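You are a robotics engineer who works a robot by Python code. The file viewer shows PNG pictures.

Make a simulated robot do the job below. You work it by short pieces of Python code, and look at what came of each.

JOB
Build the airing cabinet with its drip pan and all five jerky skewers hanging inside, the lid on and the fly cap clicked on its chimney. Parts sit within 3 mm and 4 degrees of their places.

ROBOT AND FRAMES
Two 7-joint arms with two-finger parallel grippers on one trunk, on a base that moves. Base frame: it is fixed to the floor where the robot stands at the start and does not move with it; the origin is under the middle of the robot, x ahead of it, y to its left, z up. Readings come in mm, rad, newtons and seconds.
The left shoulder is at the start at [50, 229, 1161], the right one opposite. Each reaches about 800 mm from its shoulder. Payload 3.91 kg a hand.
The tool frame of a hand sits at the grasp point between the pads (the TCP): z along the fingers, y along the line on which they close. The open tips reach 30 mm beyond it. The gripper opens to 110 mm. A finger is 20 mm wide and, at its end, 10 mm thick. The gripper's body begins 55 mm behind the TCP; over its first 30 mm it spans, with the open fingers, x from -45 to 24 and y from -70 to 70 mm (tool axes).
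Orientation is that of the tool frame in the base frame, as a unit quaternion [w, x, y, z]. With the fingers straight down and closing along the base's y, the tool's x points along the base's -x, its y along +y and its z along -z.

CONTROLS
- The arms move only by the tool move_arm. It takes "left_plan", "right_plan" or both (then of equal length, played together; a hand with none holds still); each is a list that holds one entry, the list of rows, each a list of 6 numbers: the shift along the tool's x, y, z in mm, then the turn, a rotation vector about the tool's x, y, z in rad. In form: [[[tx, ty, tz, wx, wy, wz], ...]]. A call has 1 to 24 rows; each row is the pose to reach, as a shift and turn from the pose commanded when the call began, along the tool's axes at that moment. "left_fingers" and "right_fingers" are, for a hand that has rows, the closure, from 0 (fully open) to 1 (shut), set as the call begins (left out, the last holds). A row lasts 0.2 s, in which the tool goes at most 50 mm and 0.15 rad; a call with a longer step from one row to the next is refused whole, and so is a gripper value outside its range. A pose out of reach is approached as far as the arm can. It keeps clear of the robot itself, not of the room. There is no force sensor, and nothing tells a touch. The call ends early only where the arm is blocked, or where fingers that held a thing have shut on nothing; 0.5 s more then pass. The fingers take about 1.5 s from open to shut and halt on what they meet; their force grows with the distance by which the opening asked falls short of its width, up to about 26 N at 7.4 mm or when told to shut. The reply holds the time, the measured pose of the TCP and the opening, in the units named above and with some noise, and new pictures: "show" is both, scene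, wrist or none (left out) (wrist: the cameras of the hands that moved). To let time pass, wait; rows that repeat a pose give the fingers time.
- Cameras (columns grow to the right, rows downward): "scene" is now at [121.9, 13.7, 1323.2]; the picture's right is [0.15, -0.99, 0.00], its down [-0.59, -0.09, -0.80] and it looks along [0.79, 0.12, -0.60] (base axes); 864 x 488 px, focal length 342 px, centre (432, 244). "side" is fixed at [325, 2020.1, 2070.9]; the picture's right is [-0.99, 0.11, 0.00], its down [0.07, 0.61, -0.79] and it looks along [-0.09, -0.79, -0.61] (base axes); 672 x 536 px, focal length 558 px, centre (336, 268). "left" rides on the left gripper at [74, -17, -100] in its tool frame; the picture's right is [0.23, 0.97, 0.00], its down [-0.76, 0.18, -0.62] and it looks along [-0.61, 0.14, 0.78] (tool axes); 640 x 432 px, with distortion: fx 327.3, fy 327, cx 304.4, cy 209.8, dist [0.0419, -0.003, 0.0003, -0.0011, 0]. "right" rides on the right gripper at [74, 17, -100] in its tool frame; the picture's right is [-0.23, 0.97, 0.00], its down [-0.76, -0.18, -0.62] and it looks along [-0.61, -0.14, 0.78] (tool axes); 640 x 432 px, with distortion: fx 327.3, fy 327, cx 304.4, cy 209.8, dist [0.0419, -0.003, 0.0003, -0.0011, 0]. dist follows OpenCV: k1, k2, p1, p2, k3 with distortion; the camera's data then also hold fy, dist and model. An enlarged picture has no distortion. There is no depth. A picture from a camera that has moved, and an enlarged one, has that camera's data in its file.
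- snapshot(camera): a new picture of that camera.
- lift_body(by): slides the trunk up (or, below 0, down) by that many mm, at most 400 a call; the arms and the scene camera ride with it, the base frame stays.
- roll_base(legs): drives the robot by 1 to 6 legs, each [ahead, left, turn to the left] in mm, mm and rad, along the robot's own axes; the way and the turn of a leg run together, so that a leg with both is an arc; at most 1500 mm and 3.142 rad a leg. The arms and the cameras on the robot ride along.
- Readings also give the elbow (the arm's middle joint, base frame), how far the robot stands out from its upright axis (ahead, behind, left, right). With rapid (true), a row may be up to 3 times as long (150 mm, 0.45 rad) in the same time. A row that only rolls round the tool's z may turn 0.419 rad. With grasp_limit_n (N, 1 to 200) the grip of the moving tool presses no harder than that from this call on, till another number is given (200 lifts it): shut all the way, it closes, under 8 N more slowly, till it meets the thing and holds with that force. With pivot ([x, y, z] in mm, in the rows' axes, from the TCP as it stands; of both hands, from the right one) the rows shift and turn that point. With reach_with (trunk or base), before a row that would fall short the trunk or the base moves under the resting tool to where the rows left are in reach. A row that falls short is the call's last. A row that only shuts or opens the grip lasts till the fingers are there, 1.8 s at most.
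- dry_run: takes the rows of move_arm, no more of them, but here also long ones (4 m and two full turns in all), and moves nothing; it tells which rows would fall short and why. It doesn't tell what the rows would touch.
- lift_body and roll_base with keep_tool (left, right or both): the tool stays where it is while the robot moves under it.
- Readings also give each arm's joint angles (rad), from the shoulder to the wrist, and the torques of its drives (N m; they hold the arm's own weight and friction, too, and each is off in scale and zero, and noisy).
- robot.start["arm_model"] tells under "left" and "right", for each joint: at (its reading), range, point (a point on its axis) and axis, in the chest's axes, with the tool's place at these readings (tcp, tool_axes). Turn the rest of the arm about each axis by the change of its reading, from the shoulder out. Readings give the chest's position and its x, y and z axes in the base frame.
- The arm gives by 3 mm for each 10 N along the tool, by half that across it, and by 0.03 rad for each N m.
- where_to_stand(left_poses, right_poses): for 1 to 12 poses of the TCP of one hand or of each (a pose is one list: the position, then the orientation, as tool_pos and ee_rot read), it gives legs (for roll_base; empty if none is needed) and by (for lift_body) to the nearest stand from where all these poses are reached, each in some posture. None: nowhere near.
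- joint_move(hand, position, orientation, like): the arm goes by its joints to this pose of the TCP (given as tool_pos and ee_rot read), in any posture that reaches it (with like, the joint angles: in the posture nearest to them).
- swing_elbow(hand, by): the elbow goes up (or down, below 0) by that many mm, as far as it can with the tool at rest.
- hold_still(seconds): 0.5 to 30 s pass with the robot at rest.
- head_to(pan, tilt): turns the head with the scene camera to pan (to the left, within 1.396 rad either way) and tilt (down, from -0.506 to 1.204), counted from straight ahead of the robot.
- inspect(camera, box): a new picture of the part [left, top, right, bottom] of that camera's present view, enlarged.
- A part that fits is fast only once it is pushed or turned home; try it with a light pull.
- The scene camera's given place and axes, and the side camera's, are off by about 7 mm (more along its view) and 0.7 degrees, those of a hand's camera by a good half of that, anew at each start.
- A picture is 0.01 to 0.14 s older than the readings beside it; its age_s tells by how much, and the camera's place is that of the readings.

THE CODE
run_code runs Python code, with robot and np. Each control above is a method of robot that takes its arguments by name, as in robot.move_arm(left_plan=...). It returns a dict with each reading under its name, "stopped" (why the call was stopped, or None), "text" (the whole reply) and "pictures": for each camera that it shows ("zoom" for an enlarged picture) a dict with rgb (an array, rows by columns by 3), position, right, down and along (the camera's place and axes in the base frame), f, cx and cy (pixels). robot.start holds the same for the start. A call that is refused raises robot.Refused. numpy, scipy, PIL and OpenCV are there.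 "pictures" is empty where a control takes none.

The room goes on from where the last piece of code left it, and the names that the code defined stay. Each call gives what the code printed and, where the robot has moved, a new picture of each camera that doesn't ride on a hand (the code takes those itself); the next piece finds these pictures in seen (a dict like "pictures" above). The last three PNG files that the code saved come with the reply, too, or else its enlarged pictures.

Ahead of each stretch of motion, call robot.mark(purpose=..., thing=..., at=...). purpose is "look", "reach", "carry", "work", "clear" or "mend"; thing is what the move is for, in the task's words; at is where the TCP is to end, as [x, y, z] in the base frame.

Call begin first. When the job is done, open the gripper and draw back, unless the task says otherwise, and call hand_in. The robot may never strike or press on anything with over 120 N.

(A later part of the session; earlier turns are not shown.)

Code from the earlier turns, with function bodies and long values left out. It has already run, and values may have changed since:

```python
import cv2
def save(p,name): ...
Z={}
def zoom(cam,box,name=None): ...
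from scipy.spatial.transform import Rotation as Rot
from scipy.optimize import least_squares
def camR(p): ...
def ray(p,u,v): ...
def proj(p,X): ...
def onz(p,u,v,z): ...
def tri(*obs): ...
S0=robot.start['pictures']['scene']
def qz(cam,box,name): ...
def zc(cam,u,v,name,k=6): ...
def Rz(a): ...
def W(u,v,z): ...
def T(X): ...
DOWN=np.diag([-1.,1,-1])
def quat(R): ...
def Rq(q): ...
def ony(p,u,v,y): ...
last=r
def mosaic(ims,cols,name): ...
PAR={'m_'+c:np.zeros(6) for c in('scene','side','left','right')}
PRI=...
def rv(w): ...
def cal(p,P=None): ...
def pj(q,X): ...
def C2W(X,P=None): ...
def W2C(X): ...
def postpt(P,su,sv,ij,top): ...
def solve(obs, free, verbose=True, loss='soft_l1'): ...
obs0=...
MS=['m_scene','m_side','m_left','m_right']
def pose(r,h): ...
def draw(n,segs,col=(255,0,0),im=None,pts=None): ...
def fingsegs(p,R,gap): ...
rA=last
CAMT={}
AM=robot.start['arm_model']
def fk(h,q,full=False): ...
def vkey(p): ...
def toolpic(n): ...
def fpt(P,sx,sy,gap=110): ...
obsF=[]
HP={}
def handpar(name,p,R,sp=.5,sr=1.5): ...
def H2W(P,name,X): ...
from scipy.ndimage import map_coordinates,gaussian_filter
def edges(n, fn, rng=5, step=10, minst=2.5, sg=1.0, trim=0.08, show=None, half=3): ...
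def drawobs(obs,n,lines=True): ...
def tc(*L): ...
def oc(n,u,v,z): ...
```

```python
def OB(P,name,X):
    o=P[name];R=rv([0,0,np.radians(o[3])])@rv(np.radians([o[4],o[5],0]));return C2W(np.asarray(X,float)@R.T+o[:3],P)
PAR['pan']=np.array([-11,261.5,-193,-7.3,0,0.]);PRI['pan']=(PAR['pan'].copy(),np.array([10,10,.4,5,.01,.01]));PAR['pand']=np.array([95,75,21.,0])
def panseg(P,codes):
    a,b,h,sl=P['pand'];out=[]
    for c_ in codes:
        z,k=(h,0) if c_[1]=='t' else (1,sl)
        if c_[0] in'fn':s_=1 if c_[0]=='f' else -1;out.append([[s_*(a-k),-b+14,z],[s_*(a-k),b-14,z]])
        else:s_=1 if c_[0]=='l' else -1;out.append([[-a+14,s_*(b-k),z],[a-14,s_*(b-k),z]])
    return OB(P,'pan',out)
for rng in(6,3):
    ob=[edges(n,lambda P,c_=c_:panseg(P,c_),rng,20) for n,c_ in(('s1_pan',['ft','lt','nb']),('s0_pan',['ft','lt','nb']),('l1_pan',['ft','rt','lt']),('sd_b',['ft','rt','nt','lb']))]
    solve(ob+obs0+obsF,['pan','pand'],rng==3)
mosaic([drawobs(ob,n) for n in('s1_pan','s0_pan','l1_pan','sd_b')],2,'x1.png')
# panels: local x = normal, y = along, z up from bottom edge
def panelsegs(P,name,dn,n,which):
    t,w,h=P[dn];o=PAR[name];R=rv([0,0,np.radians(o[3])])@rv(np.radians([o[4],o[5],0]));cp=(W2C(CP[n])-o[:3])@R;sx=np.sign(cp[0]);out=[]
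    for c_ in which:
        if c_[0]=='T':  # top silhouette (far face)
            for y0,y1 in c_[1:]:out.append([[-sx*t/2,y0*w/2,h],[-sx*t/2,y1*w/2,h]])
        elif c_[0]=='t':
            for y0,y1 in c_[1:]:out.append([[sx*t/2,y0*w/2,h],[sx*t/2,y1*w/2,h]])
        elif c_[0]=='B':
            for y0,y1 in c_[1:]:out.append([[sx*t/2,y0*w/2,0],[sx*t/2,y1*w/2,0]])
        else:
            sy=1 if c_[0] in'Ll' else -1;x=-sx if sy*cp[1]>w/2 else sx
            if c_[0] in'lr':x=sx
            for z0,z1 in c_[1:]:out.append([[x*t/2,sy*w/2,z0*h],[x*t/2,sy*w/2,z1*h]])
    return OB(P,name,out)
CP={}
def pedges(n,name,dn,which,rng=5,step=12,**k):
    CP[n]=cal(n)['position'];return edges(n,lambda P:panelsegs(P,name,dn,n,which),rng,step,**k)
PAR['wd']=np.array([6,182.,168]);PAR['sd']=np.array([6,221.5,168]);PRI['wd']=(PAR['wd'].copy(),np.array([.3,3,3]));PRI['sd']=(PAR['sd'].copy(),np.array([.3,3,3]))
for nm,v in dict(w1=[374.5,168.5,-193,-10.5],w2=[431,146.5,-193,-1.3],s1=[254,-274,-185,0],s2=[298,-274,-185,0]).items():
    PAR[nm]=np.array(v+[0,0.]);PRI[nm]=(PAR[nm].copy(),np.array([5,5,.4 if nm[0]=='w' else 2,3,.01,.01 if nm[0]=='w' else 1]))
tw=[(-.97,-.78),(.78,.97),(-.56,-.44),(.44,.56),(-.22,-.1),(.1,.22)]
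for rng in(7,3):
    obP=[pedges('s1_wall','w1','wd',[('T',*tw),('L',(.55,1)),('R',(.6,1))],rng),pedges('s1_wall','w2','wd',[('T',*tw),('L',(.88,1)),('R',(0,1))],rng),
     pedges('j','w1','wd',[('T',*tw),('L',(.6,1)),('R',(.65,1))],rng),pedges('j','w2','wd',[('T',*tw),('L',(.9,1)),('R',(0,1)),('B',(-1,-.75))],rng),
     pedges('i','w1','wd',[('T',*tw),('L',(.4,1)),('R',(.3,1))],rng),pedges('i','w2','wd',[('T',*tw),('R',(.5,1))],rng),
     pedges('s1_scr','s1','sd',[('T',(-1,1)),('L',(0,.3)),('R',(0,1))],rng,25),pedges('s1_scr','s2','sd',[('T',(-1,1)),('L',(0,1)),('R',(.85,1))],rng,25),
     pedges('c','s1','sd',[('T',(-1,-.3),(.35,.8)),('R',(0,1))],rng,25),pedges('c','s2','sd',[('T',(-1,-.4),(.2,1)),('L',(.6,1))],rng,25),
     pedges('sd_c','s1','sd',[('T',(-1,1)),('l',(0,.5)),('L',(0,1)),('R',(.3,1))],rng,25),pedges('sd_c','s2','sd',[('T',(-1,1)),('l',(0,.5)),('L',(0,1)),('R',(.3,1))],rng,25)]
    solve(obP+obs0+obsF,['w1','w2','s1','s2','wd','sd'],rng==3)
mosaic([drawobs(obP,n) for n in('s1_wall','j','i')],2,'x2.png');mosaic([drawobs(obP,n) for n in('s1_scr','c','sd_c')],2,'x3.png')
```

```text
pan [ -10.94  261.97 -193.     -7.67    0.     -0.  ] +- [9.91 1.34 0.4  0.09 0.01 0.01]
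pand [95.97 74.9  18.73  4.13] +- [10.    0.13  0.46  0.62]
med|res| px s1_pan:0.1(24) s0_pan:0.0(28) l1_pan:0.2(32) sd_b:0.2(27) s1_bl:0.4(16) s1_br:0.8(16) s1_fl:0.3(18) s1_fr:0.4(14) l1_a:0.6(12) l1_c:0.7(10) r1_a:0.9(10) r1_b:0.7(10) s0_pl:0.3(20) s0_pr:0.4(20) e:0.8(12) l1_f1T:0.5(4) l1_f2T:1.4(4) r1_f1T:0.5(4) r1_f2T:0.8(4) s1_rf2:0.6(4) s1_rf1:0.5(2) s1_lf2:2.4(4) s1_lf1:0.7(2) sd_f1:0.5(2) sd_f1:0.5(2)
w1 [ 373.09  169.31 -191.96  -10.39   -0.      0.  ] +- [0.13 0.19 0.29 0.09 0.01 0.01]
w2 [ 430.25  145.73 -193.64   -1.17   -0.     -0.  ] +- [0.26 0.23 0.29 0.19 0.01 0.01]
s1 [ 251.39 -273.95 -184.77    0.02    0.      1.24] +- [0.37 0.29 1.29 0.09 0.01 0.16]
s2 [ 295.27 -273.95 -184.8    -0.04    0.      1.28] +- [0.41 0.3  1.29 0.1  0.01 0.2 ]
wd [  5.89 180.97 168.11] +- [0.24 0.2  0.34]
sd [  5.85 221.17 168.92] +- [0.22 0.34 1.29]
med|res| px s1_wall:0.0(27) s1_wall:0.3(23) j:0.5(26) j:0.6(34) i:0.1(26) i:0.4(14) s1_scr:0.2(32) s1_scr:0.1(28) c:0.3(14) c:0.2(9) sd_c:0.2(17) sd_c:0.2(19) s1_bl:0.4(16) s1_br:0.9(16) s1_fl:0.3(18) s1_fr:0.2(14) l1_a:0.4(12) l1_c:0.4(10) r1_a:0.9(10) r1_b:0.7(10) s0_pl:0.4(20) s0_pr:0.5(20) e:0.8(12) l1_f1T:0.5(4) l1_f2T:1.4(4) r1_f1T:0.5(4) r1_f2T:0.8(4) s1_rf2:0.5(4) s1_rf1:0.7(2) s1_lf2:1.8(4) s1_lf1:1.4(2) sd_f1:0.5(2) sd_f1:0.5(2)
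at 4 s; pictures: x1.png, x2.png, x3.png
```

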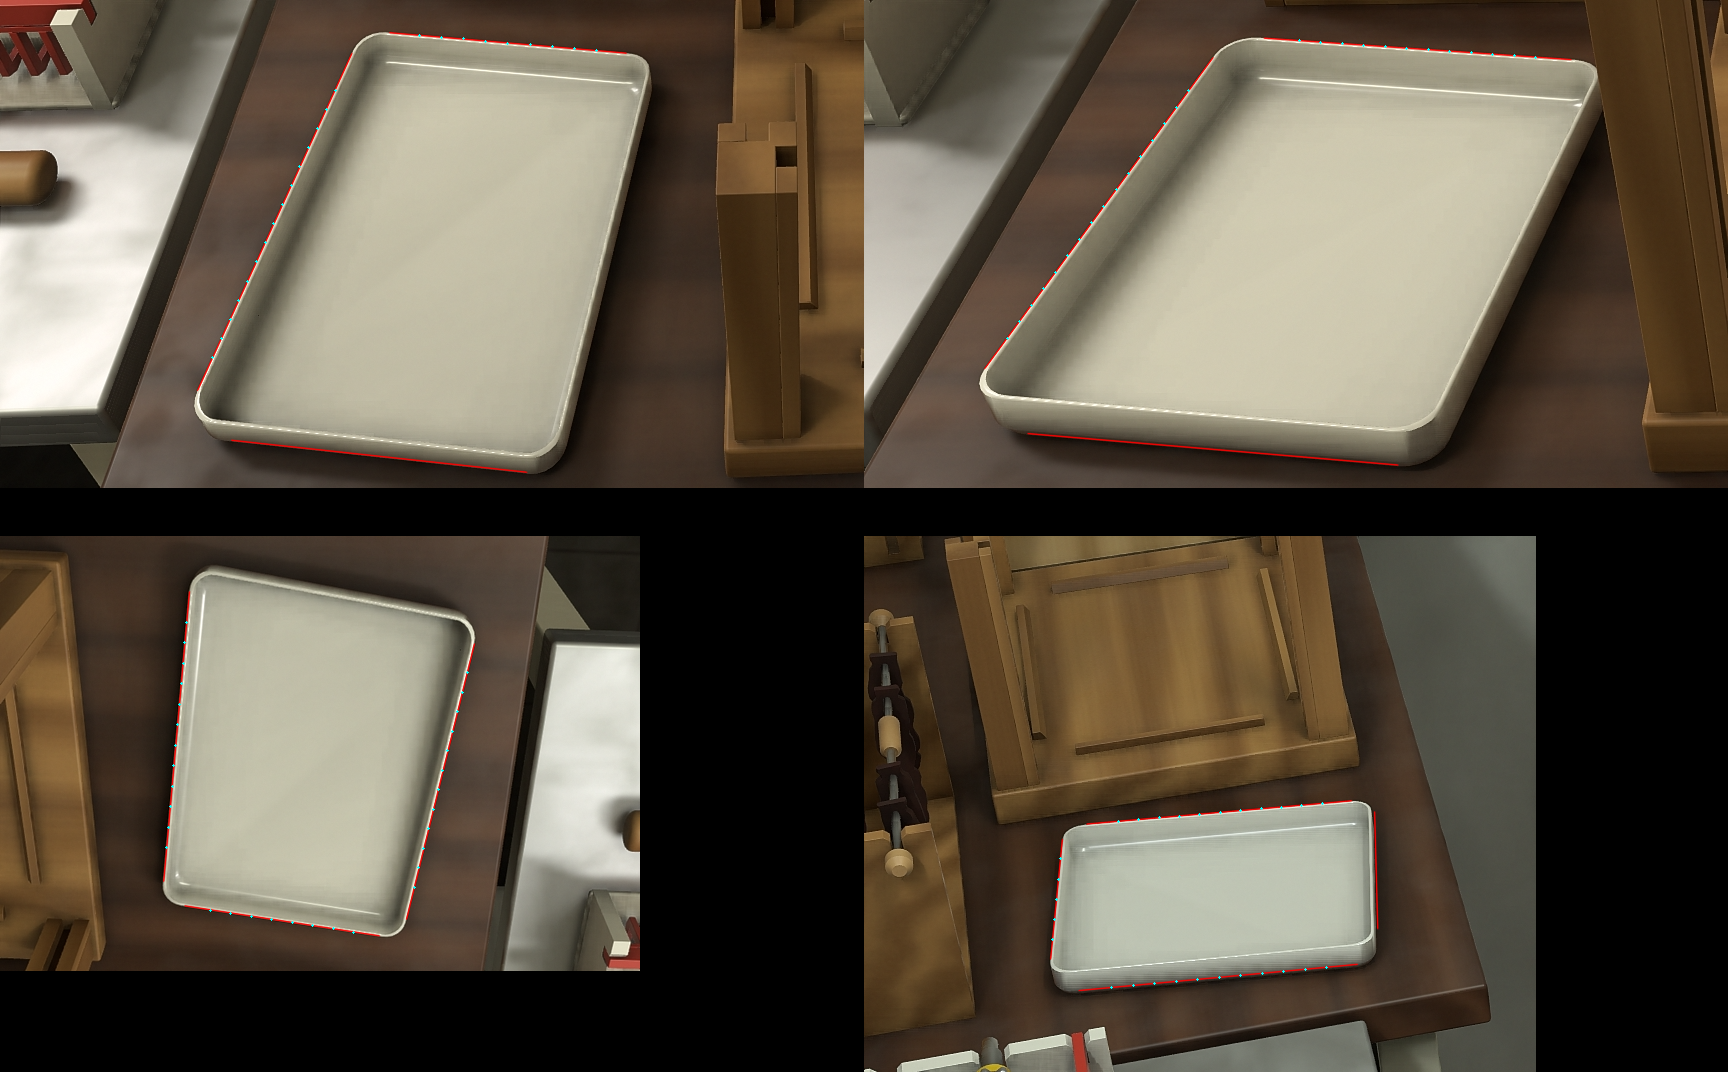

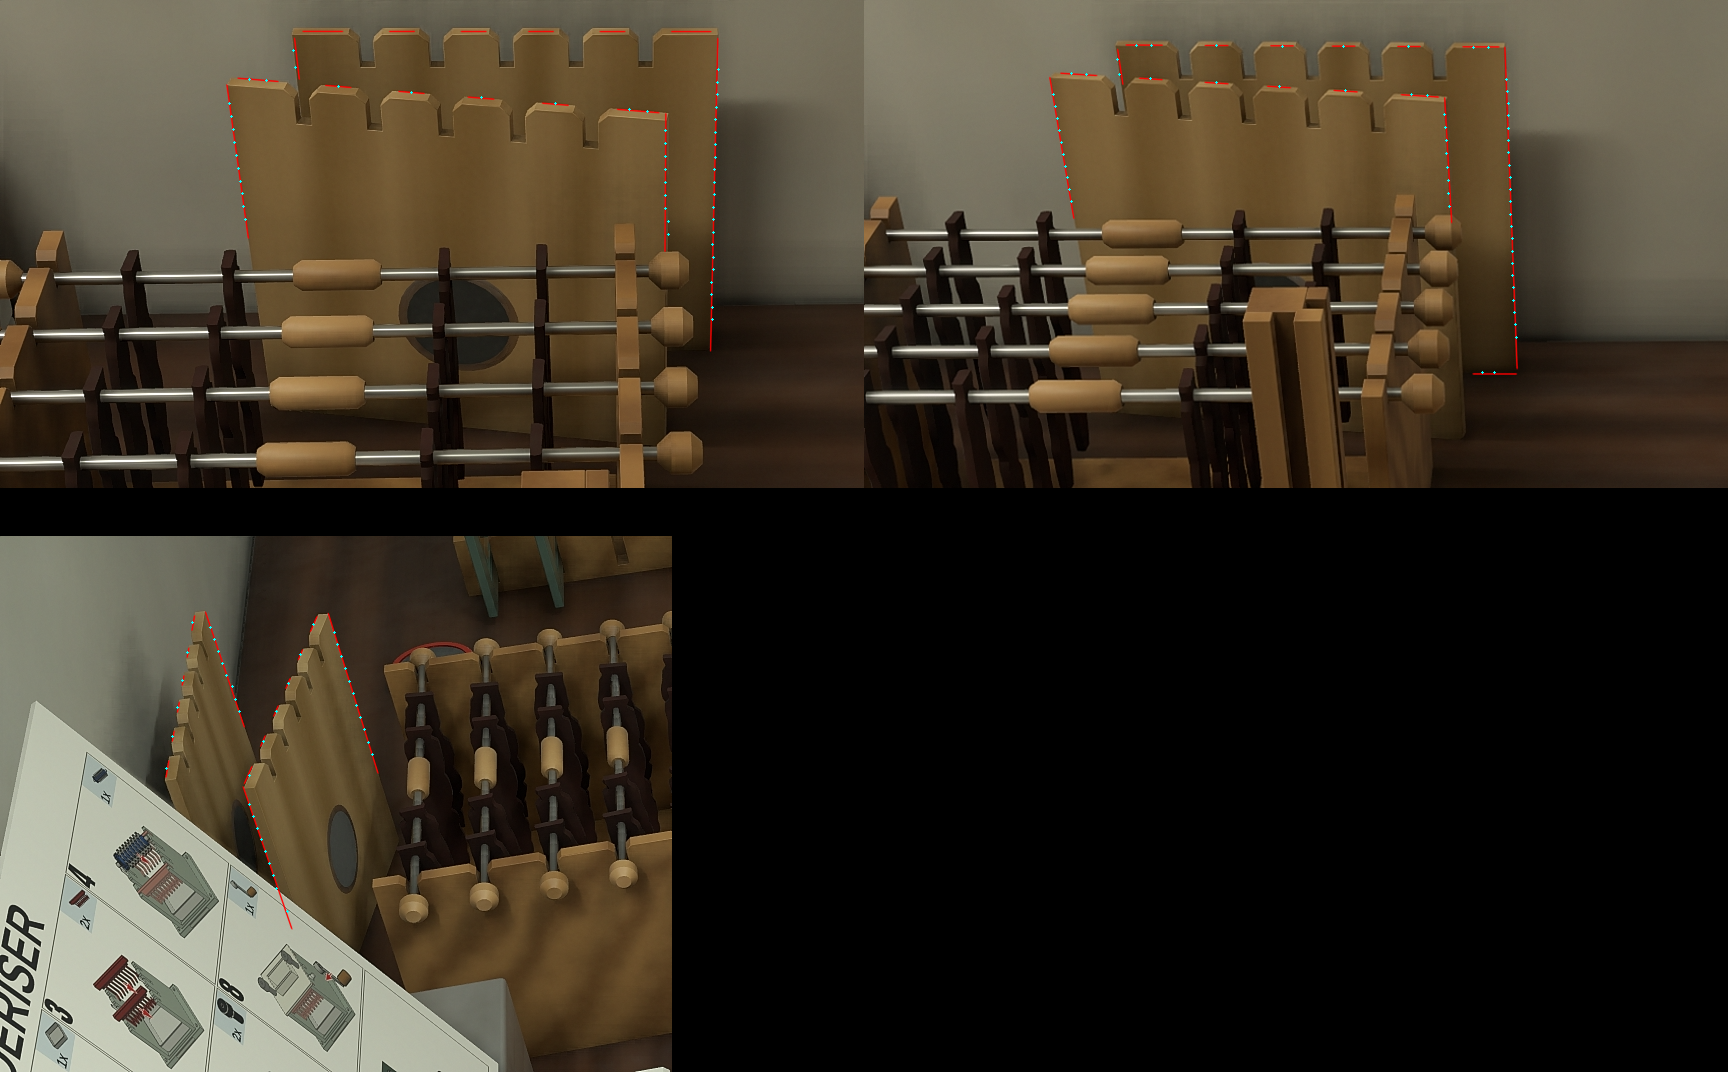

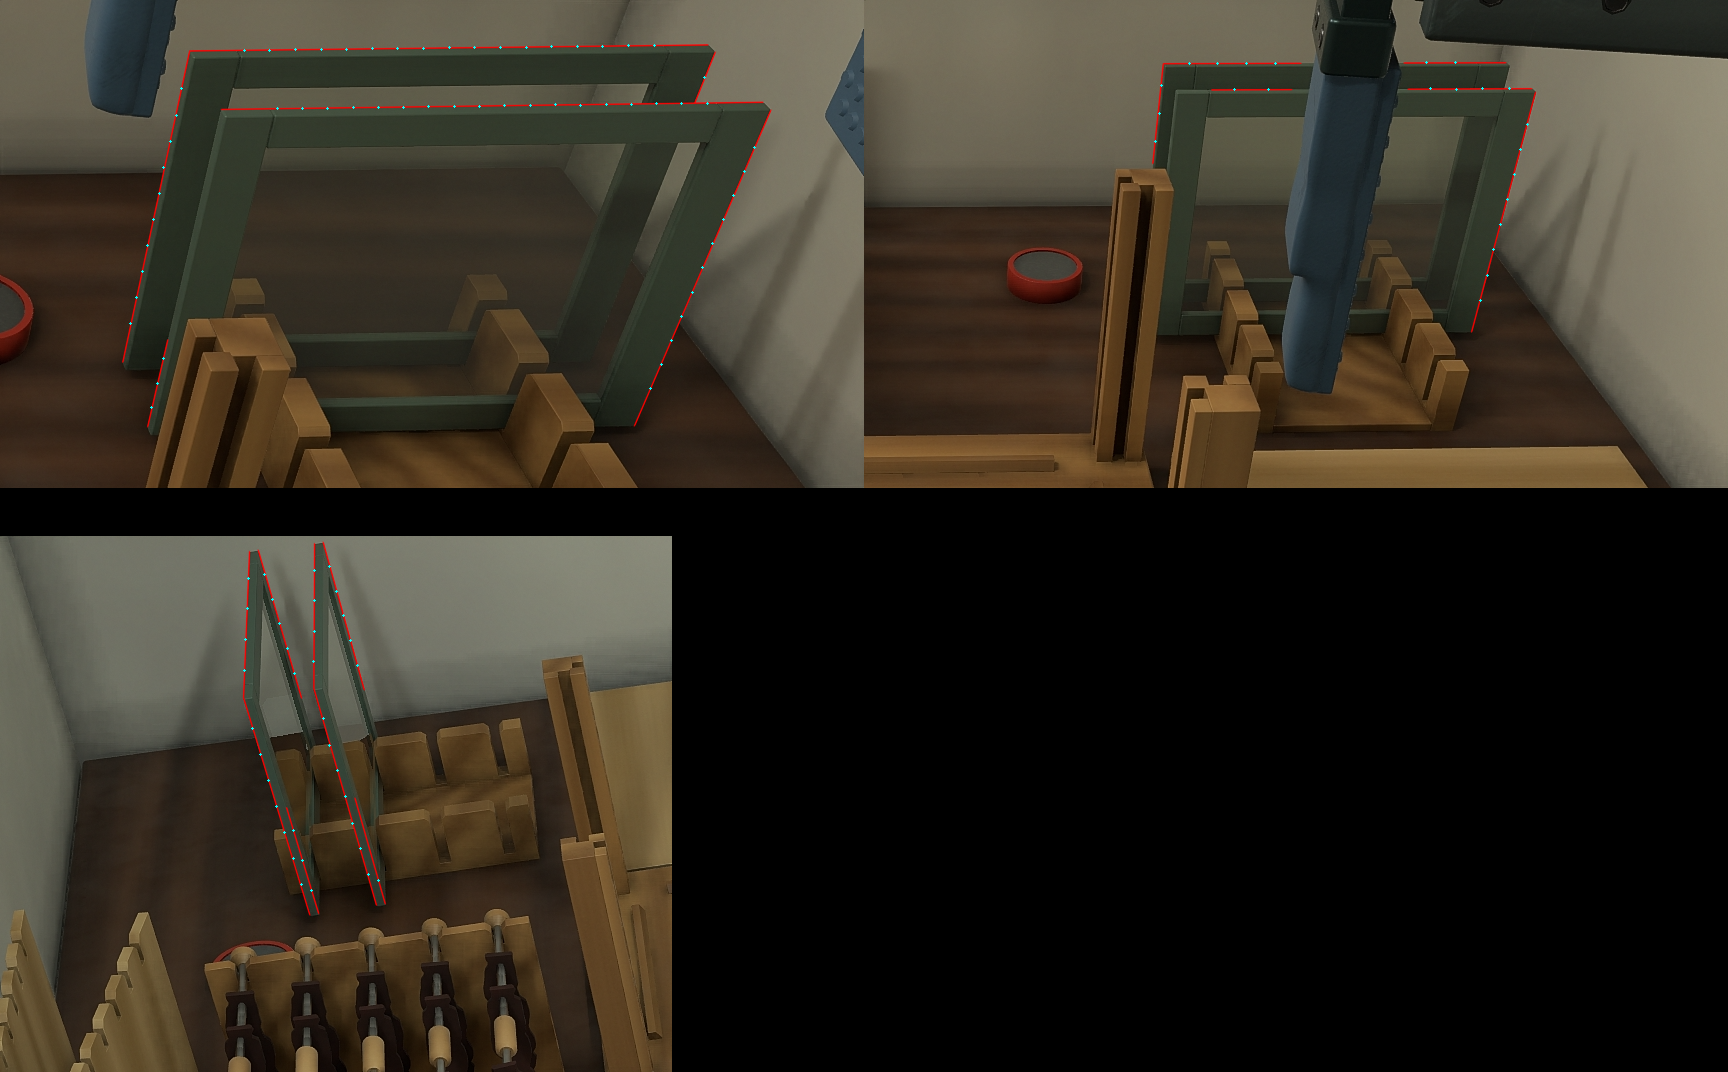

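```python
from scipy.spatial.transform import Slerp
PAR['pan'][:2]=[-10.0,261.85];PAR['pand'][0]=95
CY=lambda:np.radians(PAR['cab'][3])
def HR(phi,ty=0,tx=0):
    # fingers down, tool x at azimuth phi (deg, cabinet frame); then turned about tool y / x
    return Rz(CY()+np.radians(phi))@np.diag([1.,-1,-1])@rv([0,np.radians(ty),0])@rv([np.radians(tx),0,0])
def CPz(u,v,z):return C2W([u,v,z])
CMD={'left':(np.array([464.6,329.9,1336.7]),Rz(-.003)@DOWN),'right':(np.array([582.4,28.1,1267.4]),Rz(-.003)@DOWN)}
def logR(R):return Rot.from_matrix(R).as_rotvec()
def measure(h,r=None):
    r=r or last;p1,R1=pose(r,h);pc=robot.snapshot(camera=h)['pictures'][h]
    R2=camR(pc)@camR(CAMT[h]).T;R=R1@rv(.5*logR(R1.T@R2));p2=pc['position']-R@CAMT[h]['position']
    return (p1+p2)/2,R
def path(start,wps,v=42,w=.125,blend=40,n=None,ease=(1.5,2.5)):
    Ps=[start[0]]+[x[0] for x in wps];Rs=[start[1]]+[x[1] for x in wps]
    L=np.array([max(np.linalg.norm(Ps[i+1]-Ps[i]),np.linalg.norm(logR(Rs[i].T@Rs[i+1]))*v/w,1e-3) for i in range(len(wps))]);S=np.r_[0,np.cumsum(L)]
    sl=Slerp(S,Rot.from_matrix(Rs));Ps=np.array(Ps)
    pl=lambda s:np.array([np.interp(s,S,Ps[:,k]) for k in range(3)])
    def at(s):
        for i in range(1,len(S)-1):
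            b=min(wps[i-1][2] if len(wps[i-1])>2 else blend,L[i-1]*(.5 if i>1 else 1),L[i]*(.5 if i<len(S)-2 else 1))
            if abs(s-S[i])<b:
                t=(s-S[i]+b)/(2*b);r0=logR(Rs[i].T@sl(max(S[i]-b,0)).as_matrix());r1=logR(Rs[i].T@sl(min(S[i]+b,S[-1])).as_matrix())
                return (1-t)**2*pl(S[i]-b)+2*t*(1-t)*Ps[i]+t*t*pl(S[i]+b),Rs[i]@rv((1-t)**2*r0+t*t*r1)
        return pl(s),sl(min(s,S[-1])).as_matrix()
    if n is None:n=int(np.ceil(S[-1]/v+sum(ease)/2))
    tt=np.linspace(0,n,n*20+1);vel=np.minimum(1,np.minimum((tt+.05)/ease[0],(n-tt+.05)/ease[1]));cs=np.r_[0,np.cumsum((vel[1:]+vel[:-1])/2)];cs*=S[-1]/cs[-1]
    return [at(s) for s in cs[20::20]]
def rows(start,poses):return [list(map(float,np.r_[start[1].T@(p-start[0]),logR(start[1].T@R)])) for p,R in poses]
def report(h,r=None):
    r=r or last;p,R=measure(h,r);Rc=Rz(CY())
    print(h,'at',W2C(p),'err',(p-CMD[h][0])@Rc,'mrad',1e3*logR(R@CMD[h][1].T)@Rc,'gap',r[h+'_finger_gap'],'elbow',W2C(r[h+'_elbow']).round(),'q',r[h+'_joint angles'],'tau',r[h+'_joint torques'],'chest z',r['chest position'][2])
def go(left=None,right=None,lg=None,rg=None,dry=False,lim=None,**k):
    global last
    wp={h:x for h,x in(('left',left),('right',right)) if x}
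    n=k.pop('n',None) or max(len(path(CMD[h],x,**k)) for h,x in wp.items());ps={h:path(CMD[h],x,n=n,**k) for h,x in wp.items()}
    if dry:
        ix=np.unique(np.linspace(0,n-1,min(n,24)).round().astype(int))
        r=robot.dry_run(**{h+'_plan':[rows(CMD[h],[ps[h][i] for i in ix])] for h in ps});print(n,'rows:',r['text']);return r
    nc=-(-n//24);cut=np.linspace(0,n,nc+1).round().astype(int)
    for i0,i1 in zip(cut[:-1],cut[1:]):
        a={h+'_plan':[rows(CMD[h],ps[h][i0:i1])] for h in ps}
        if i0==0:
            if lg is not None:a['left_fingers']=float(1-lg/110)
            if rg is not None:a['right_fingers']=float(1-rg/110)
            if lim:a['grasp_limit_n']=lim
        last=robot.move_arm(**a)
        for h in ps:CMD[h]=ps[h][i1-1]
        extra=[l for l in last['text'].split('\n') if l.split(':')[0] not in last]
        if extra:print(extra)
        if last['stopped']:print('STOPPED',last['stopped']);break
    for h in ps:report(h)
    if last['stopped']:raise RuntimeError('stopped')
    return last
def grip(h,gap,lim=None):
    global last
    a={h+'_plan':[[[0.]*6]],h+'_fingers':float(1-gap/110)}
    if lim:a['grasp_limit_n']=lim
    last=robot.move_arm(**a);print('stopped',last['stopped'],'t',last['t']);report(h)
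gp=OB(PAR,'pan',[0,74,37.5]);gR=HR(180-7.67);UP=np.array([0,0,1.])
rs=(np.array([585,-65,1267.4]),Rz(np.radians(-60))@DOWN)
r=go(left=[(gp+UP*120,gR),(gp+UP*25,gR)],right=[rs],dry=True);print(r.keys())
S0['cam']='scene';print('wall',W2C(onz(cal(S0),525,352,0)),W2C(onz(cal(S0),563,487,0)),oc('s1_scr',565,167,-193),oc('s1_scr',800,487,-193))
```

```text
14 rows: left hand would fall short: row 14 (row 14: joint 1, 2 at its end (1 is at the shoulder); short by 11.0 mm and 0.0 rad; another posture of the arm reaches the last pose; with reach_with the robot looks for a place from which the rows are in reach)
dict_keys(['stopped', 'text', 'left hand would fall short', 'pictures'])
wall [  386.89  -457.89 -1014.09] [ -140.29  -449.8  -1014.09] [ 461.1  -451.22 -193.  ] [ 216.4 -446.7 -193. ]
at 4 s; pictures: scene, side
```

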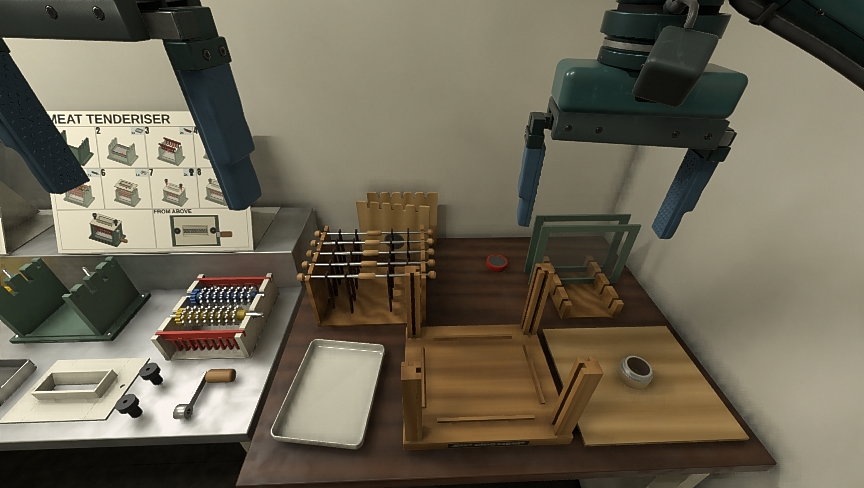

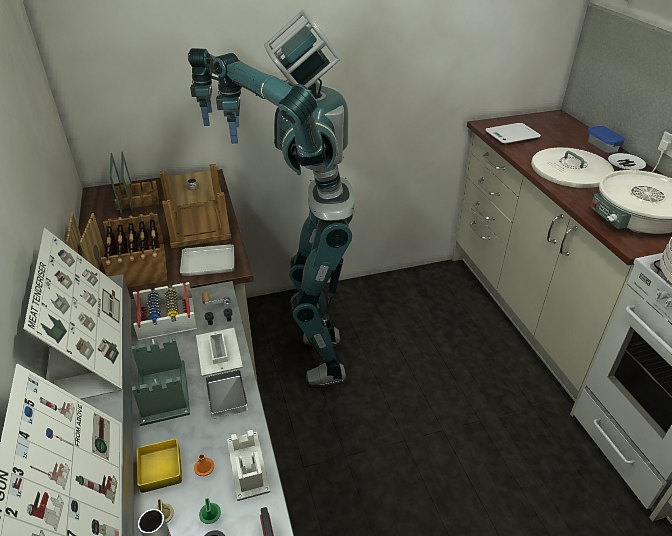

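```python
def chest(r=None):
    r=r or last;return np.array(r['chest position'],float),np.array(r['chest axes'],float).T
def ik(h,p,R,q0,ch=None,ez=None,wq=.3):
    c0,cR=ch or chest();pl=cR.T@(p-c0);Rl=cR.T@R;rg=np.array(AM[h]['range']);q0=np.clip(q0,rg[:,0]+.031,rg[:,1]-.031)
    def f(q):
        a_,b_,pts,_=fk(h,q,True);return np.r_[a_-pl,300*logR(b_@Rl.T),wq*(q-q0),0 if ez is None else .03*(pts[3][2]-ez)]
    s=least_squares(f,q0,bounds=(rg[:,0]+.03,rg[:,1]-.03));pts=fk(h,s.x,True)[2]
    return s.x,round(float(np.linalg.norm(s.fun[:6])),1),W2C(cR@pts[3]+c0).round()
qn=np.array([1.4,.6,-1.2,1.5,-1.2,1.3,-2.])
print(last['left_joint angles'])
for ez in(-80,-30,20,70):
    q,e_,el=ik('left',gp+UP*130,gR,qn,ez=ez);print(ez,q,e_,el,'|',*ik('left',gp,gR,q))
    for t in(.25,.5,.75):
        p_,R_=fk('left',np.array(last['left_joint angles'])*(1-t)+q*t);print('   ',W2C(chest()[1]@p_+chest()[0]).round(),R_[:,2])
def stand(u,v,hd,z=1251):
    p=C2W([u,v,0]);p[2]=z;return p,Rz(CY()+np.radians(hd))
print('now',W2C(chest()[0]))
```

```text
[-0.113, 2.395, 0.827, 1.995, -0.572, 1.653, -2.255]
-80 [ 1.03  1.06 -1.12  1.86 -1.83  1.61 -2.35] 0.0 [-196.  563.  158.] | [ 0.84  0.96 -1.23  1.66 -2.    1.33 -2.4 ] 0.0 [-200.  546.  113.]
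    [-95. 402. 287.] [ 0.14 -0.1  -0.99]
    [-57. 469. 178.] [ 0.13 -0.18 -0.98]
    [-25. 432.  55.] [ 0.03 -0.17 -0.98]
-30 [ 1.38  1.1  -1.57  1.86 -1.7   1.44 -2.32] 0.0 [-187.  567.  207.] | [ 1.16  0.98 -1.67  1.66 -1.86  1.16 -2.33] 0.0 [-176.  545.  160.]
    [-96. 409. 286.] [ 0.16 -0.14 -0.98]
    [-58. 466. 169.] [ 0.15 -0.26 -0.95]
    [-24. 412.  48.] [ 0.04 -0.25 -0.97]
20 [ 1.74  1.06 -2.02  1.86 -1.58  1.26 -2.3 ] 0.0 [-178.  560.  257.] | [ 1.46  0.93 -2.09  1.66 -1.72  0.97 -2.29] 0.0 [-152.  530.  205.]
    [-96. 414. 283.] [ 0.18 -0.2  -0.96]
    [-54. 451. 156.] [ 0.18 -0.37 -0.91]
    [-23. 376.  39.] [ 0.04 -0.35 -0.93]
70 [ 2.01  0.95 -2.4   1.86 -1.44  1.07 -2.32] 0.0 [-168.  540.  306.] | [ 1.68  0.81 -2.43  1.66 -1.56  0.79 -2.27] 0.0 [-131.  505.  246.]
    [-94. 415. 276.] [ 0.2  -0.29 -0.94]
    [-47. 421. 142.] [ 0.19 -0.5  -0.84]
    [-24. 324.  30.] [ 0.02 -0.46 -0.89]
now [-482.94  118.93  237.71]
at 4 s; pictures: none, as the robot has not moved
```

```python
q,e_,el=ik('left',gp+UP*120,gR,qn,ez=-15)
robot.mark(purpose='reach',thing='drip pan',at=list(map(float,gp)))
last=robot.joint_move(hand='left',position=list(map(float,gp+UP*120)),orientation=list(map(float,quat(gR))),like=list(map(float,q)))
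print(last['text'])
CMD['left']=(gp+UP*120,gR);report('left');report('right')
def zw(cam,X,name,k=6):
    p=robot.snapshot(camera=cam)['pictures'][cam];p['cam']=cam;u,v=proj(cal(p),X)[0];return zc(cam,float(u),float(v),name,k)
zw('left',OB(PAR,'pan',[0,20,10]),'l2',1.6)
save(draw('l2',panseg(PAR,['ft','rt','lt','nt'])),'x1.png')
r=go(left=[(gp,gR)],right=[rs],dry=True)
```

```text
t: 8.3
left_tool_pos: [612.0, 426.5, 978.9]
left_ee_rot: [0.0, -0.025, 1.0, 0.0]
left_finger_gap: 110.0
left_joint angles: [1.496, 1.087, -1.742, 1.852, -1.67, 1.353, -2.309]
left_joint torques: [10.57, 0.77, 5.72, 1.01, -0.1, 0.03, -0.03]
left_elbow: [386.4, 618.9, 1236.7]
right_tool_pos: [582.6, 27.8, 1267.5]
right_ee_rot: [-0.001, 0.003, 1.0, 0.0]
right_finger_gap: 110.1
right_joint angles: [1.81, 0.475, -1.197, 1.703, -1.269, 2.009, -1.803]
right_joint torques: [13.42, -0.46, 4.03, -1.89, 0.12, 0.08, -0.05]
right_elbow: [499.7, -228.7, 1325.1]
trunk travel left (down, up): [-471.0, 32.0]
robot x, y, heading: [174.6, 129.9, -0.005]
stands out: [481.0, 295.0, 560.0, 422.0]
chest position: [176.7, 124.8, 1251.6]
chest axes: [[1.0, -0.0035, -0.0002], [0.0035, 1.0, 0.0001], [0.0002, -0.0001, 1.0]]
head pan, tilt: [0.147, 0.642]
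left at [  0.43 335.48 -35.74] err [ 0.55  0.29 -0.24] mrad [-0.99 -0.09 -2.31] gap 110.0 elbow [-185.  566.  223.] q [1.496, 1.087, -1.742, 1.852, -1.67, 1.353, -2.309] tau [10.57, 0.77, 5.72, 1.01, -0.1, 0.03, -0.03] chest z 1251.6
right at [-101.87  -51.91  253.29] err [ 0.18 -0.58 -0.02] mrad [ 0.19  0.41 -2.18] gap 110.1 elbow [-231. -288.  311.] q [1.81, 0.475, -1.197, 1.703, -1.269, 2.009, -1.803] tau [13.42, -0.46, 4.03, -1.89, 0.12, 0.08, -0.05] chest z 1251.6
11 rows: every row is in reach
at 8 s; pictures: scene, side, x1.png
```

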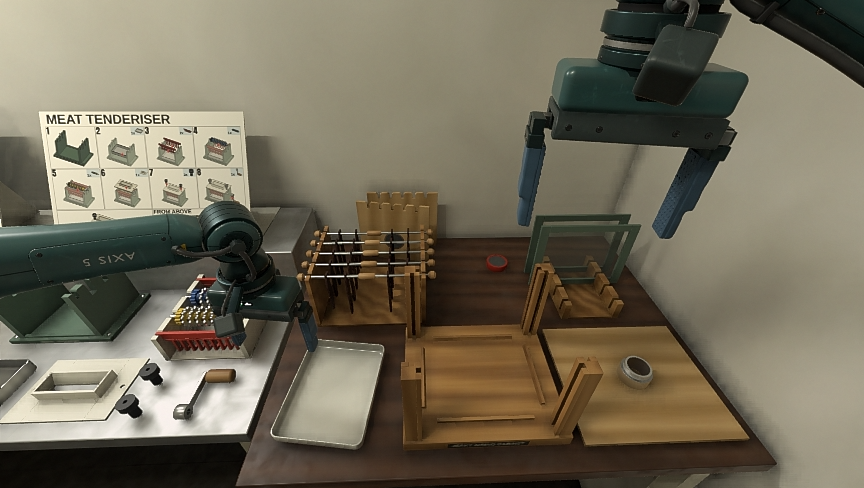

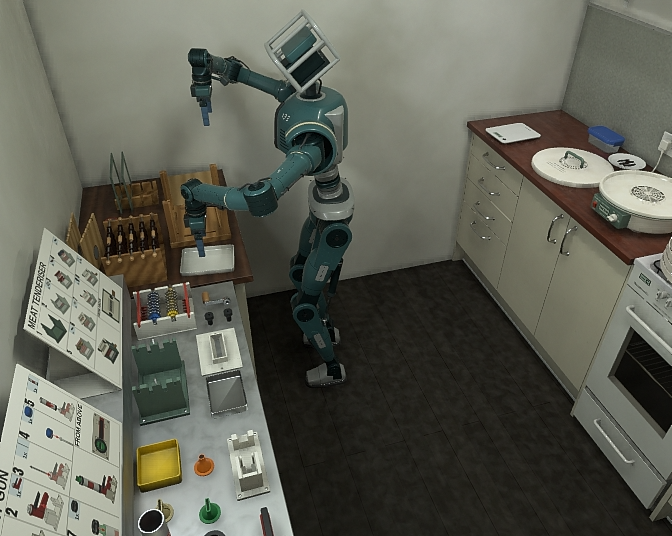

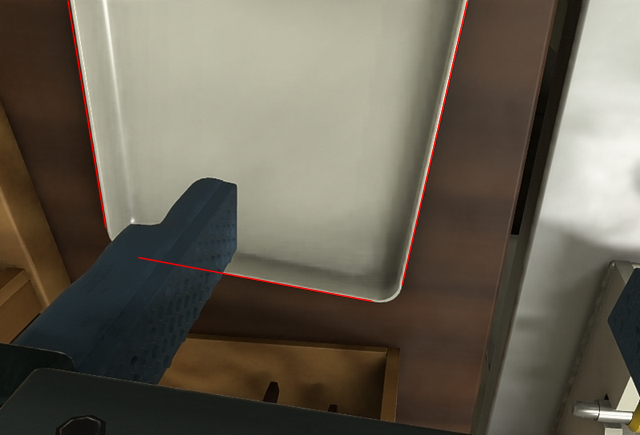

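```python
CMD['right']=(np.array([582.5,27.9,1267.4]),Rz(-.004)@DOWN)
rs=(np.array([600,-60,1267.4]),Rz(np.radians(-60))@DOWN)
go(left=[(gp,gR)],right=[rs],lg=30,rg=34)
grip('left',0)
zw('left',gp-UP*25,'l3',1.3);zw('scene',OB(PAR,'pan',[0,20,10]),'s3',4)
save(draw('l3',panseg(PAR,['ft','rt','lt','nt'])),'x1.png');save(draw('s3',panseg(PAR,['ft','rt','lt','nt'])),'x2.png')
```

```text
left at [  -1.15  335.71 -156.95] err [-1.02  0.52 -1.45] mrad [ 0.99 -0.92 -1.5 ] gap 29.5 elbow [-165.  544.  170.] q [1.269, 0.974, -1.824, 1.672, -1.815, 1.096, -2.307] tau [10.94, 1.67, 5.14, 1.27, -0.1, -0.09, 0.04] chest z 1251.3
right at [-101.35 -141.19  252.94] err [-0.3  -0.03 -0.37] mrad [ 2.97  2.   -0.66] gap 33.9 elbow [-309. -345.  365.] q [2.133, 0.737, -1.644, 1.716, -1.107, 1.806, -1.075] tau [12.04, -1.45, 3.78, -2.26, 0.08, 0.01, 0.02] chest z 1251.3
stopped None t 11.6
left at [  -1.15  335.6  -156.89] err [-1.02  0.41 -1.39] mrad [ 0.98 -1.15 -1.72] gap 2.7 elbow [-165.  544.  170.] q [1.269, 0.974, -1.824, 1.674, -1.815, 1.096, -2.307] tau [11.15, 2.05, 4.76, 1.16, -0.04, -0.02, 0.01] chest z 1251.3
at 12 s; pictures: scene, side, x1.png, x2.png
```

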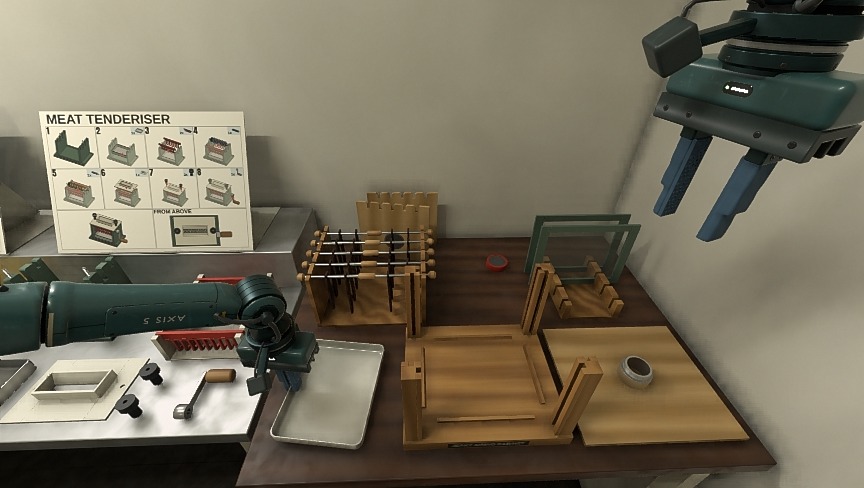

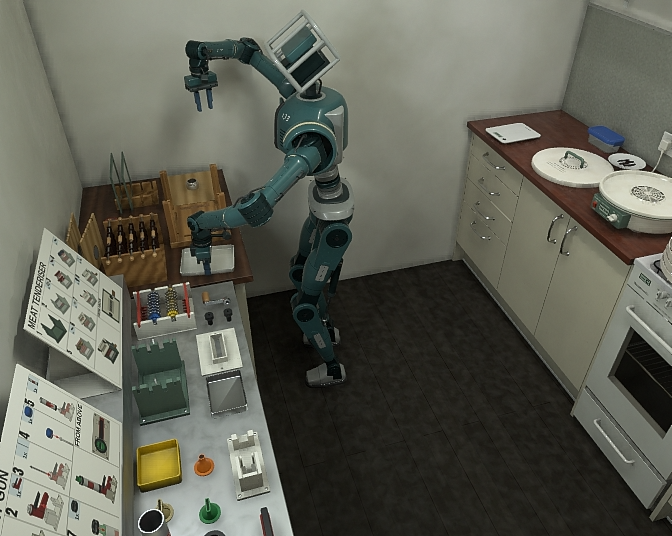

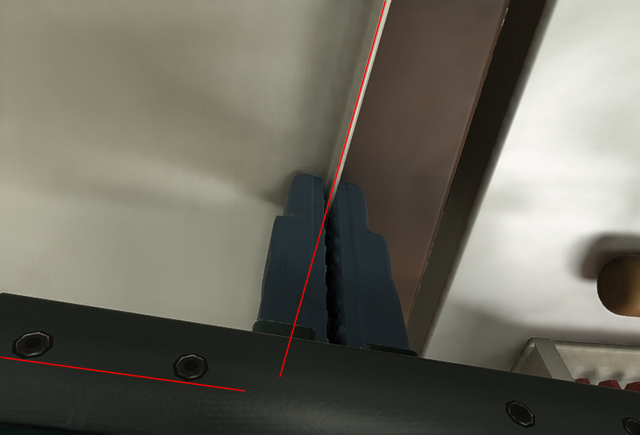

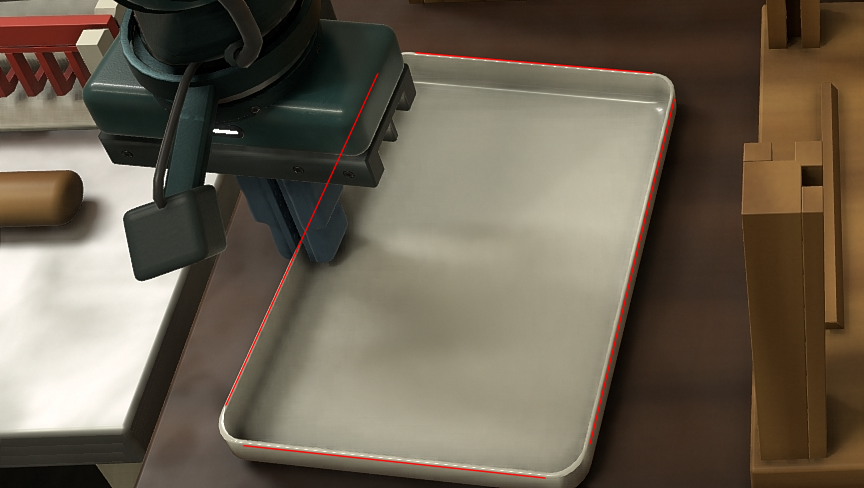

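```python
pR=HR(270)
wp=[(CPz(-5,335,70),HR(195),70),(CPz(-73.5,0,70),pR,45),(CPz(-73.5,0,-112),pR)]
r=go(left=wp,dry=True)
if 'every row' in r['text']:
    robot.mark(purpose='carry',thing='drip pan',at=list(map(float,CPz(-73.5,0,-133))))
    go(left=wp)
    PAR['pan']=np.array([0,0,-148,90,0,0.])
    zw('left',OB(PAR,'pan',[0,0,10]),'l4',1.0);zw('scene',OB(PAR,'pan',[0,0,10]),'s4',3.5);zw('side',OB(PAR,'pan',[0,0,50]),'d4',6);zw('right',OB(PAR,'pan',[0,0,10]),'r4',1.5)
    sg=panseg(PAR,['ft','rt','lt','nt'])
    save(draw('s4',sg),'x1.png');mosaic([draw(n,sg) for n in('l4','d4','r4')],2,'x2.png')
```

```text
23 rows: every row is in reach
left at [ -73.53    0.5  -113.66] err [-0.03  0.5  -1.66] mrad [ 0.09 -2.36  1.82] gap 0.0 elbow [-90. 284. 173.] q [1.391, 0.082, -1.859, 1.428, -1.714, 1.25, 0.014] tau [13.79, -0.6, 5.59, 0.81, -0.16, -0.13, 0.02] chest z 1248.3
at 17 s; pictures: scene, side, x1.png, x2.png
```

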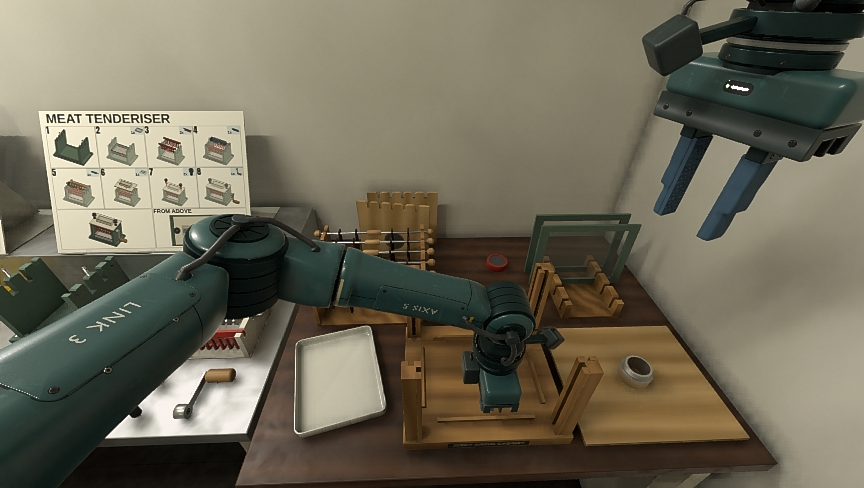

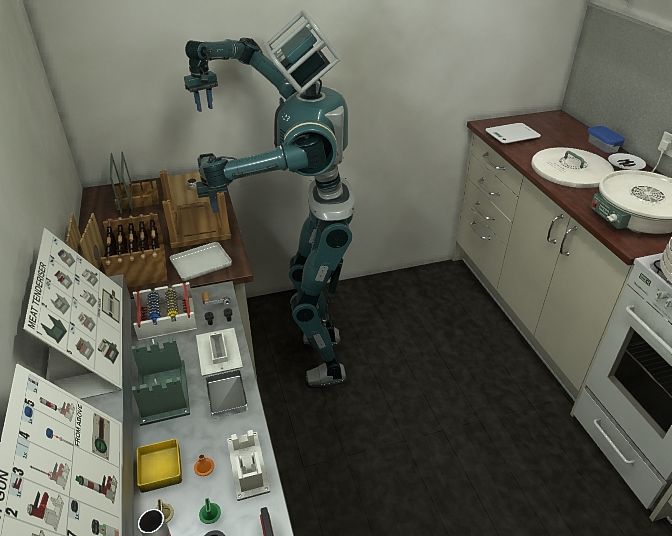

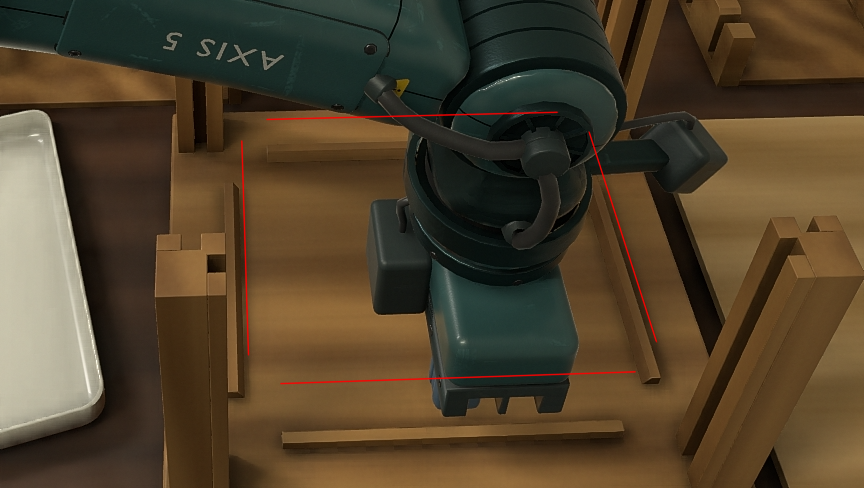

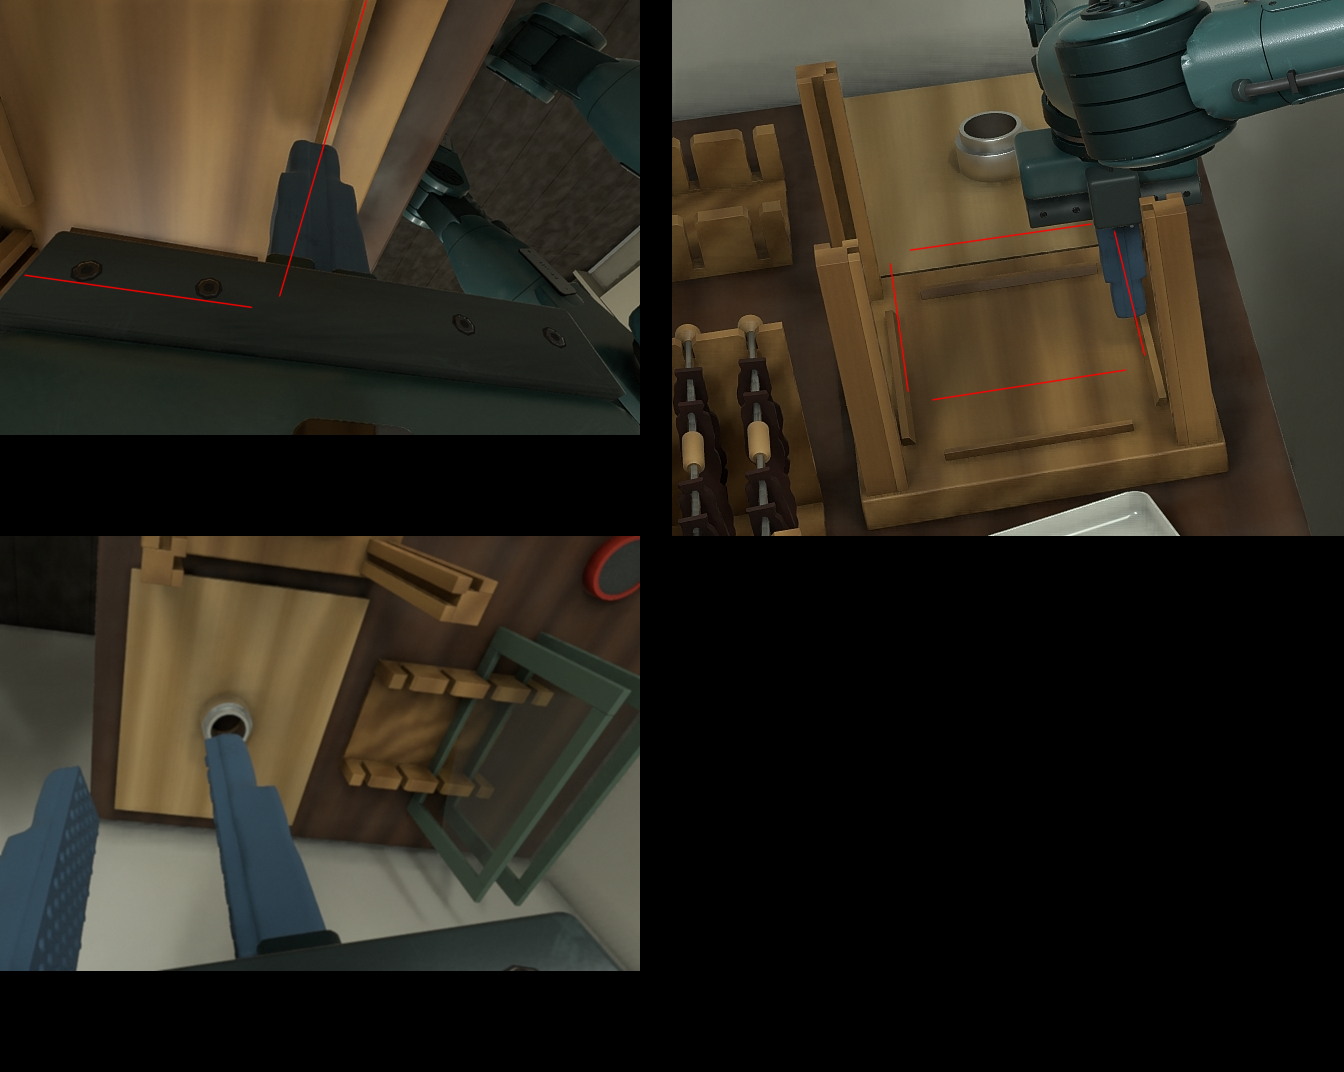

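```python
print(last['text'])
zc('scene',340,382,'s5',3.8);zc('side',203,258,'d5',6);zc('scene',320,420,'s5b',6)
save(Z['s5'],'x1.png');save(Z['d5'],'x2.png')
im=Z['l3']['rgb'][140:260,250:410];im2=Z['s3']['rgb'][190:310,240:400]
mosaic([cv2.resize(x,None,fx=4,fy=4,interpolation=cv2.INTER_CUBIC) for x in(im,im2)],2,'x3.png')
```

```text
t: 16.7
left_tool_pos: [601.2, 83.7, 900.6]
left_ee_rot: [-0.001, 0.77, -0.638, 0.001]
left_finger_gap: 0.0
left_joint angles: [1.391, 0.082, -1.859, 1.428, -1.714, 1.25, 0.014]
left_joint torques: [13.79, -0.6, 5.59, 0.81, -0.16, -0.13, 0.02]
left_elbow: [532.0, 359.4, 1187.3]
right_tool_pos: [600.0, -59.5, 1267.0]
right_ee_rot: [-0.001, 0.501, 0.866, 0.001]
right_finger_gap: 33.9
right_joint angles: [2.133, 0.733, -1.642, 1.714, -1.105, 1.808, -1.077]
right_joint torques: [11.39, -1.99, 3.67, -2.84, 0.09, 0.02, 0.03]
right_elbow: [431.7, -295.5, 1374.7]
left joints allow a turn about the tool's z of: [2.967, -2.967]
trunk travel left (down, up): [-471.0, 32.0]
robot x, y, heading: [174.6, 129.9, -0.005]
stands out: [484.0, 295.0, 298.0, 485.0]
chest position: [176.1, 126.2, 1248.3]
chest axes: [[1.0, -0.0035, 0.0], [0.0035, 1.0, 0.0], [0.0, 0.0, 1.0]]
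head pan, tilt: [0.147, 0.642]
at 17 s; pictures: x1.png, x2.png, x3.png
```

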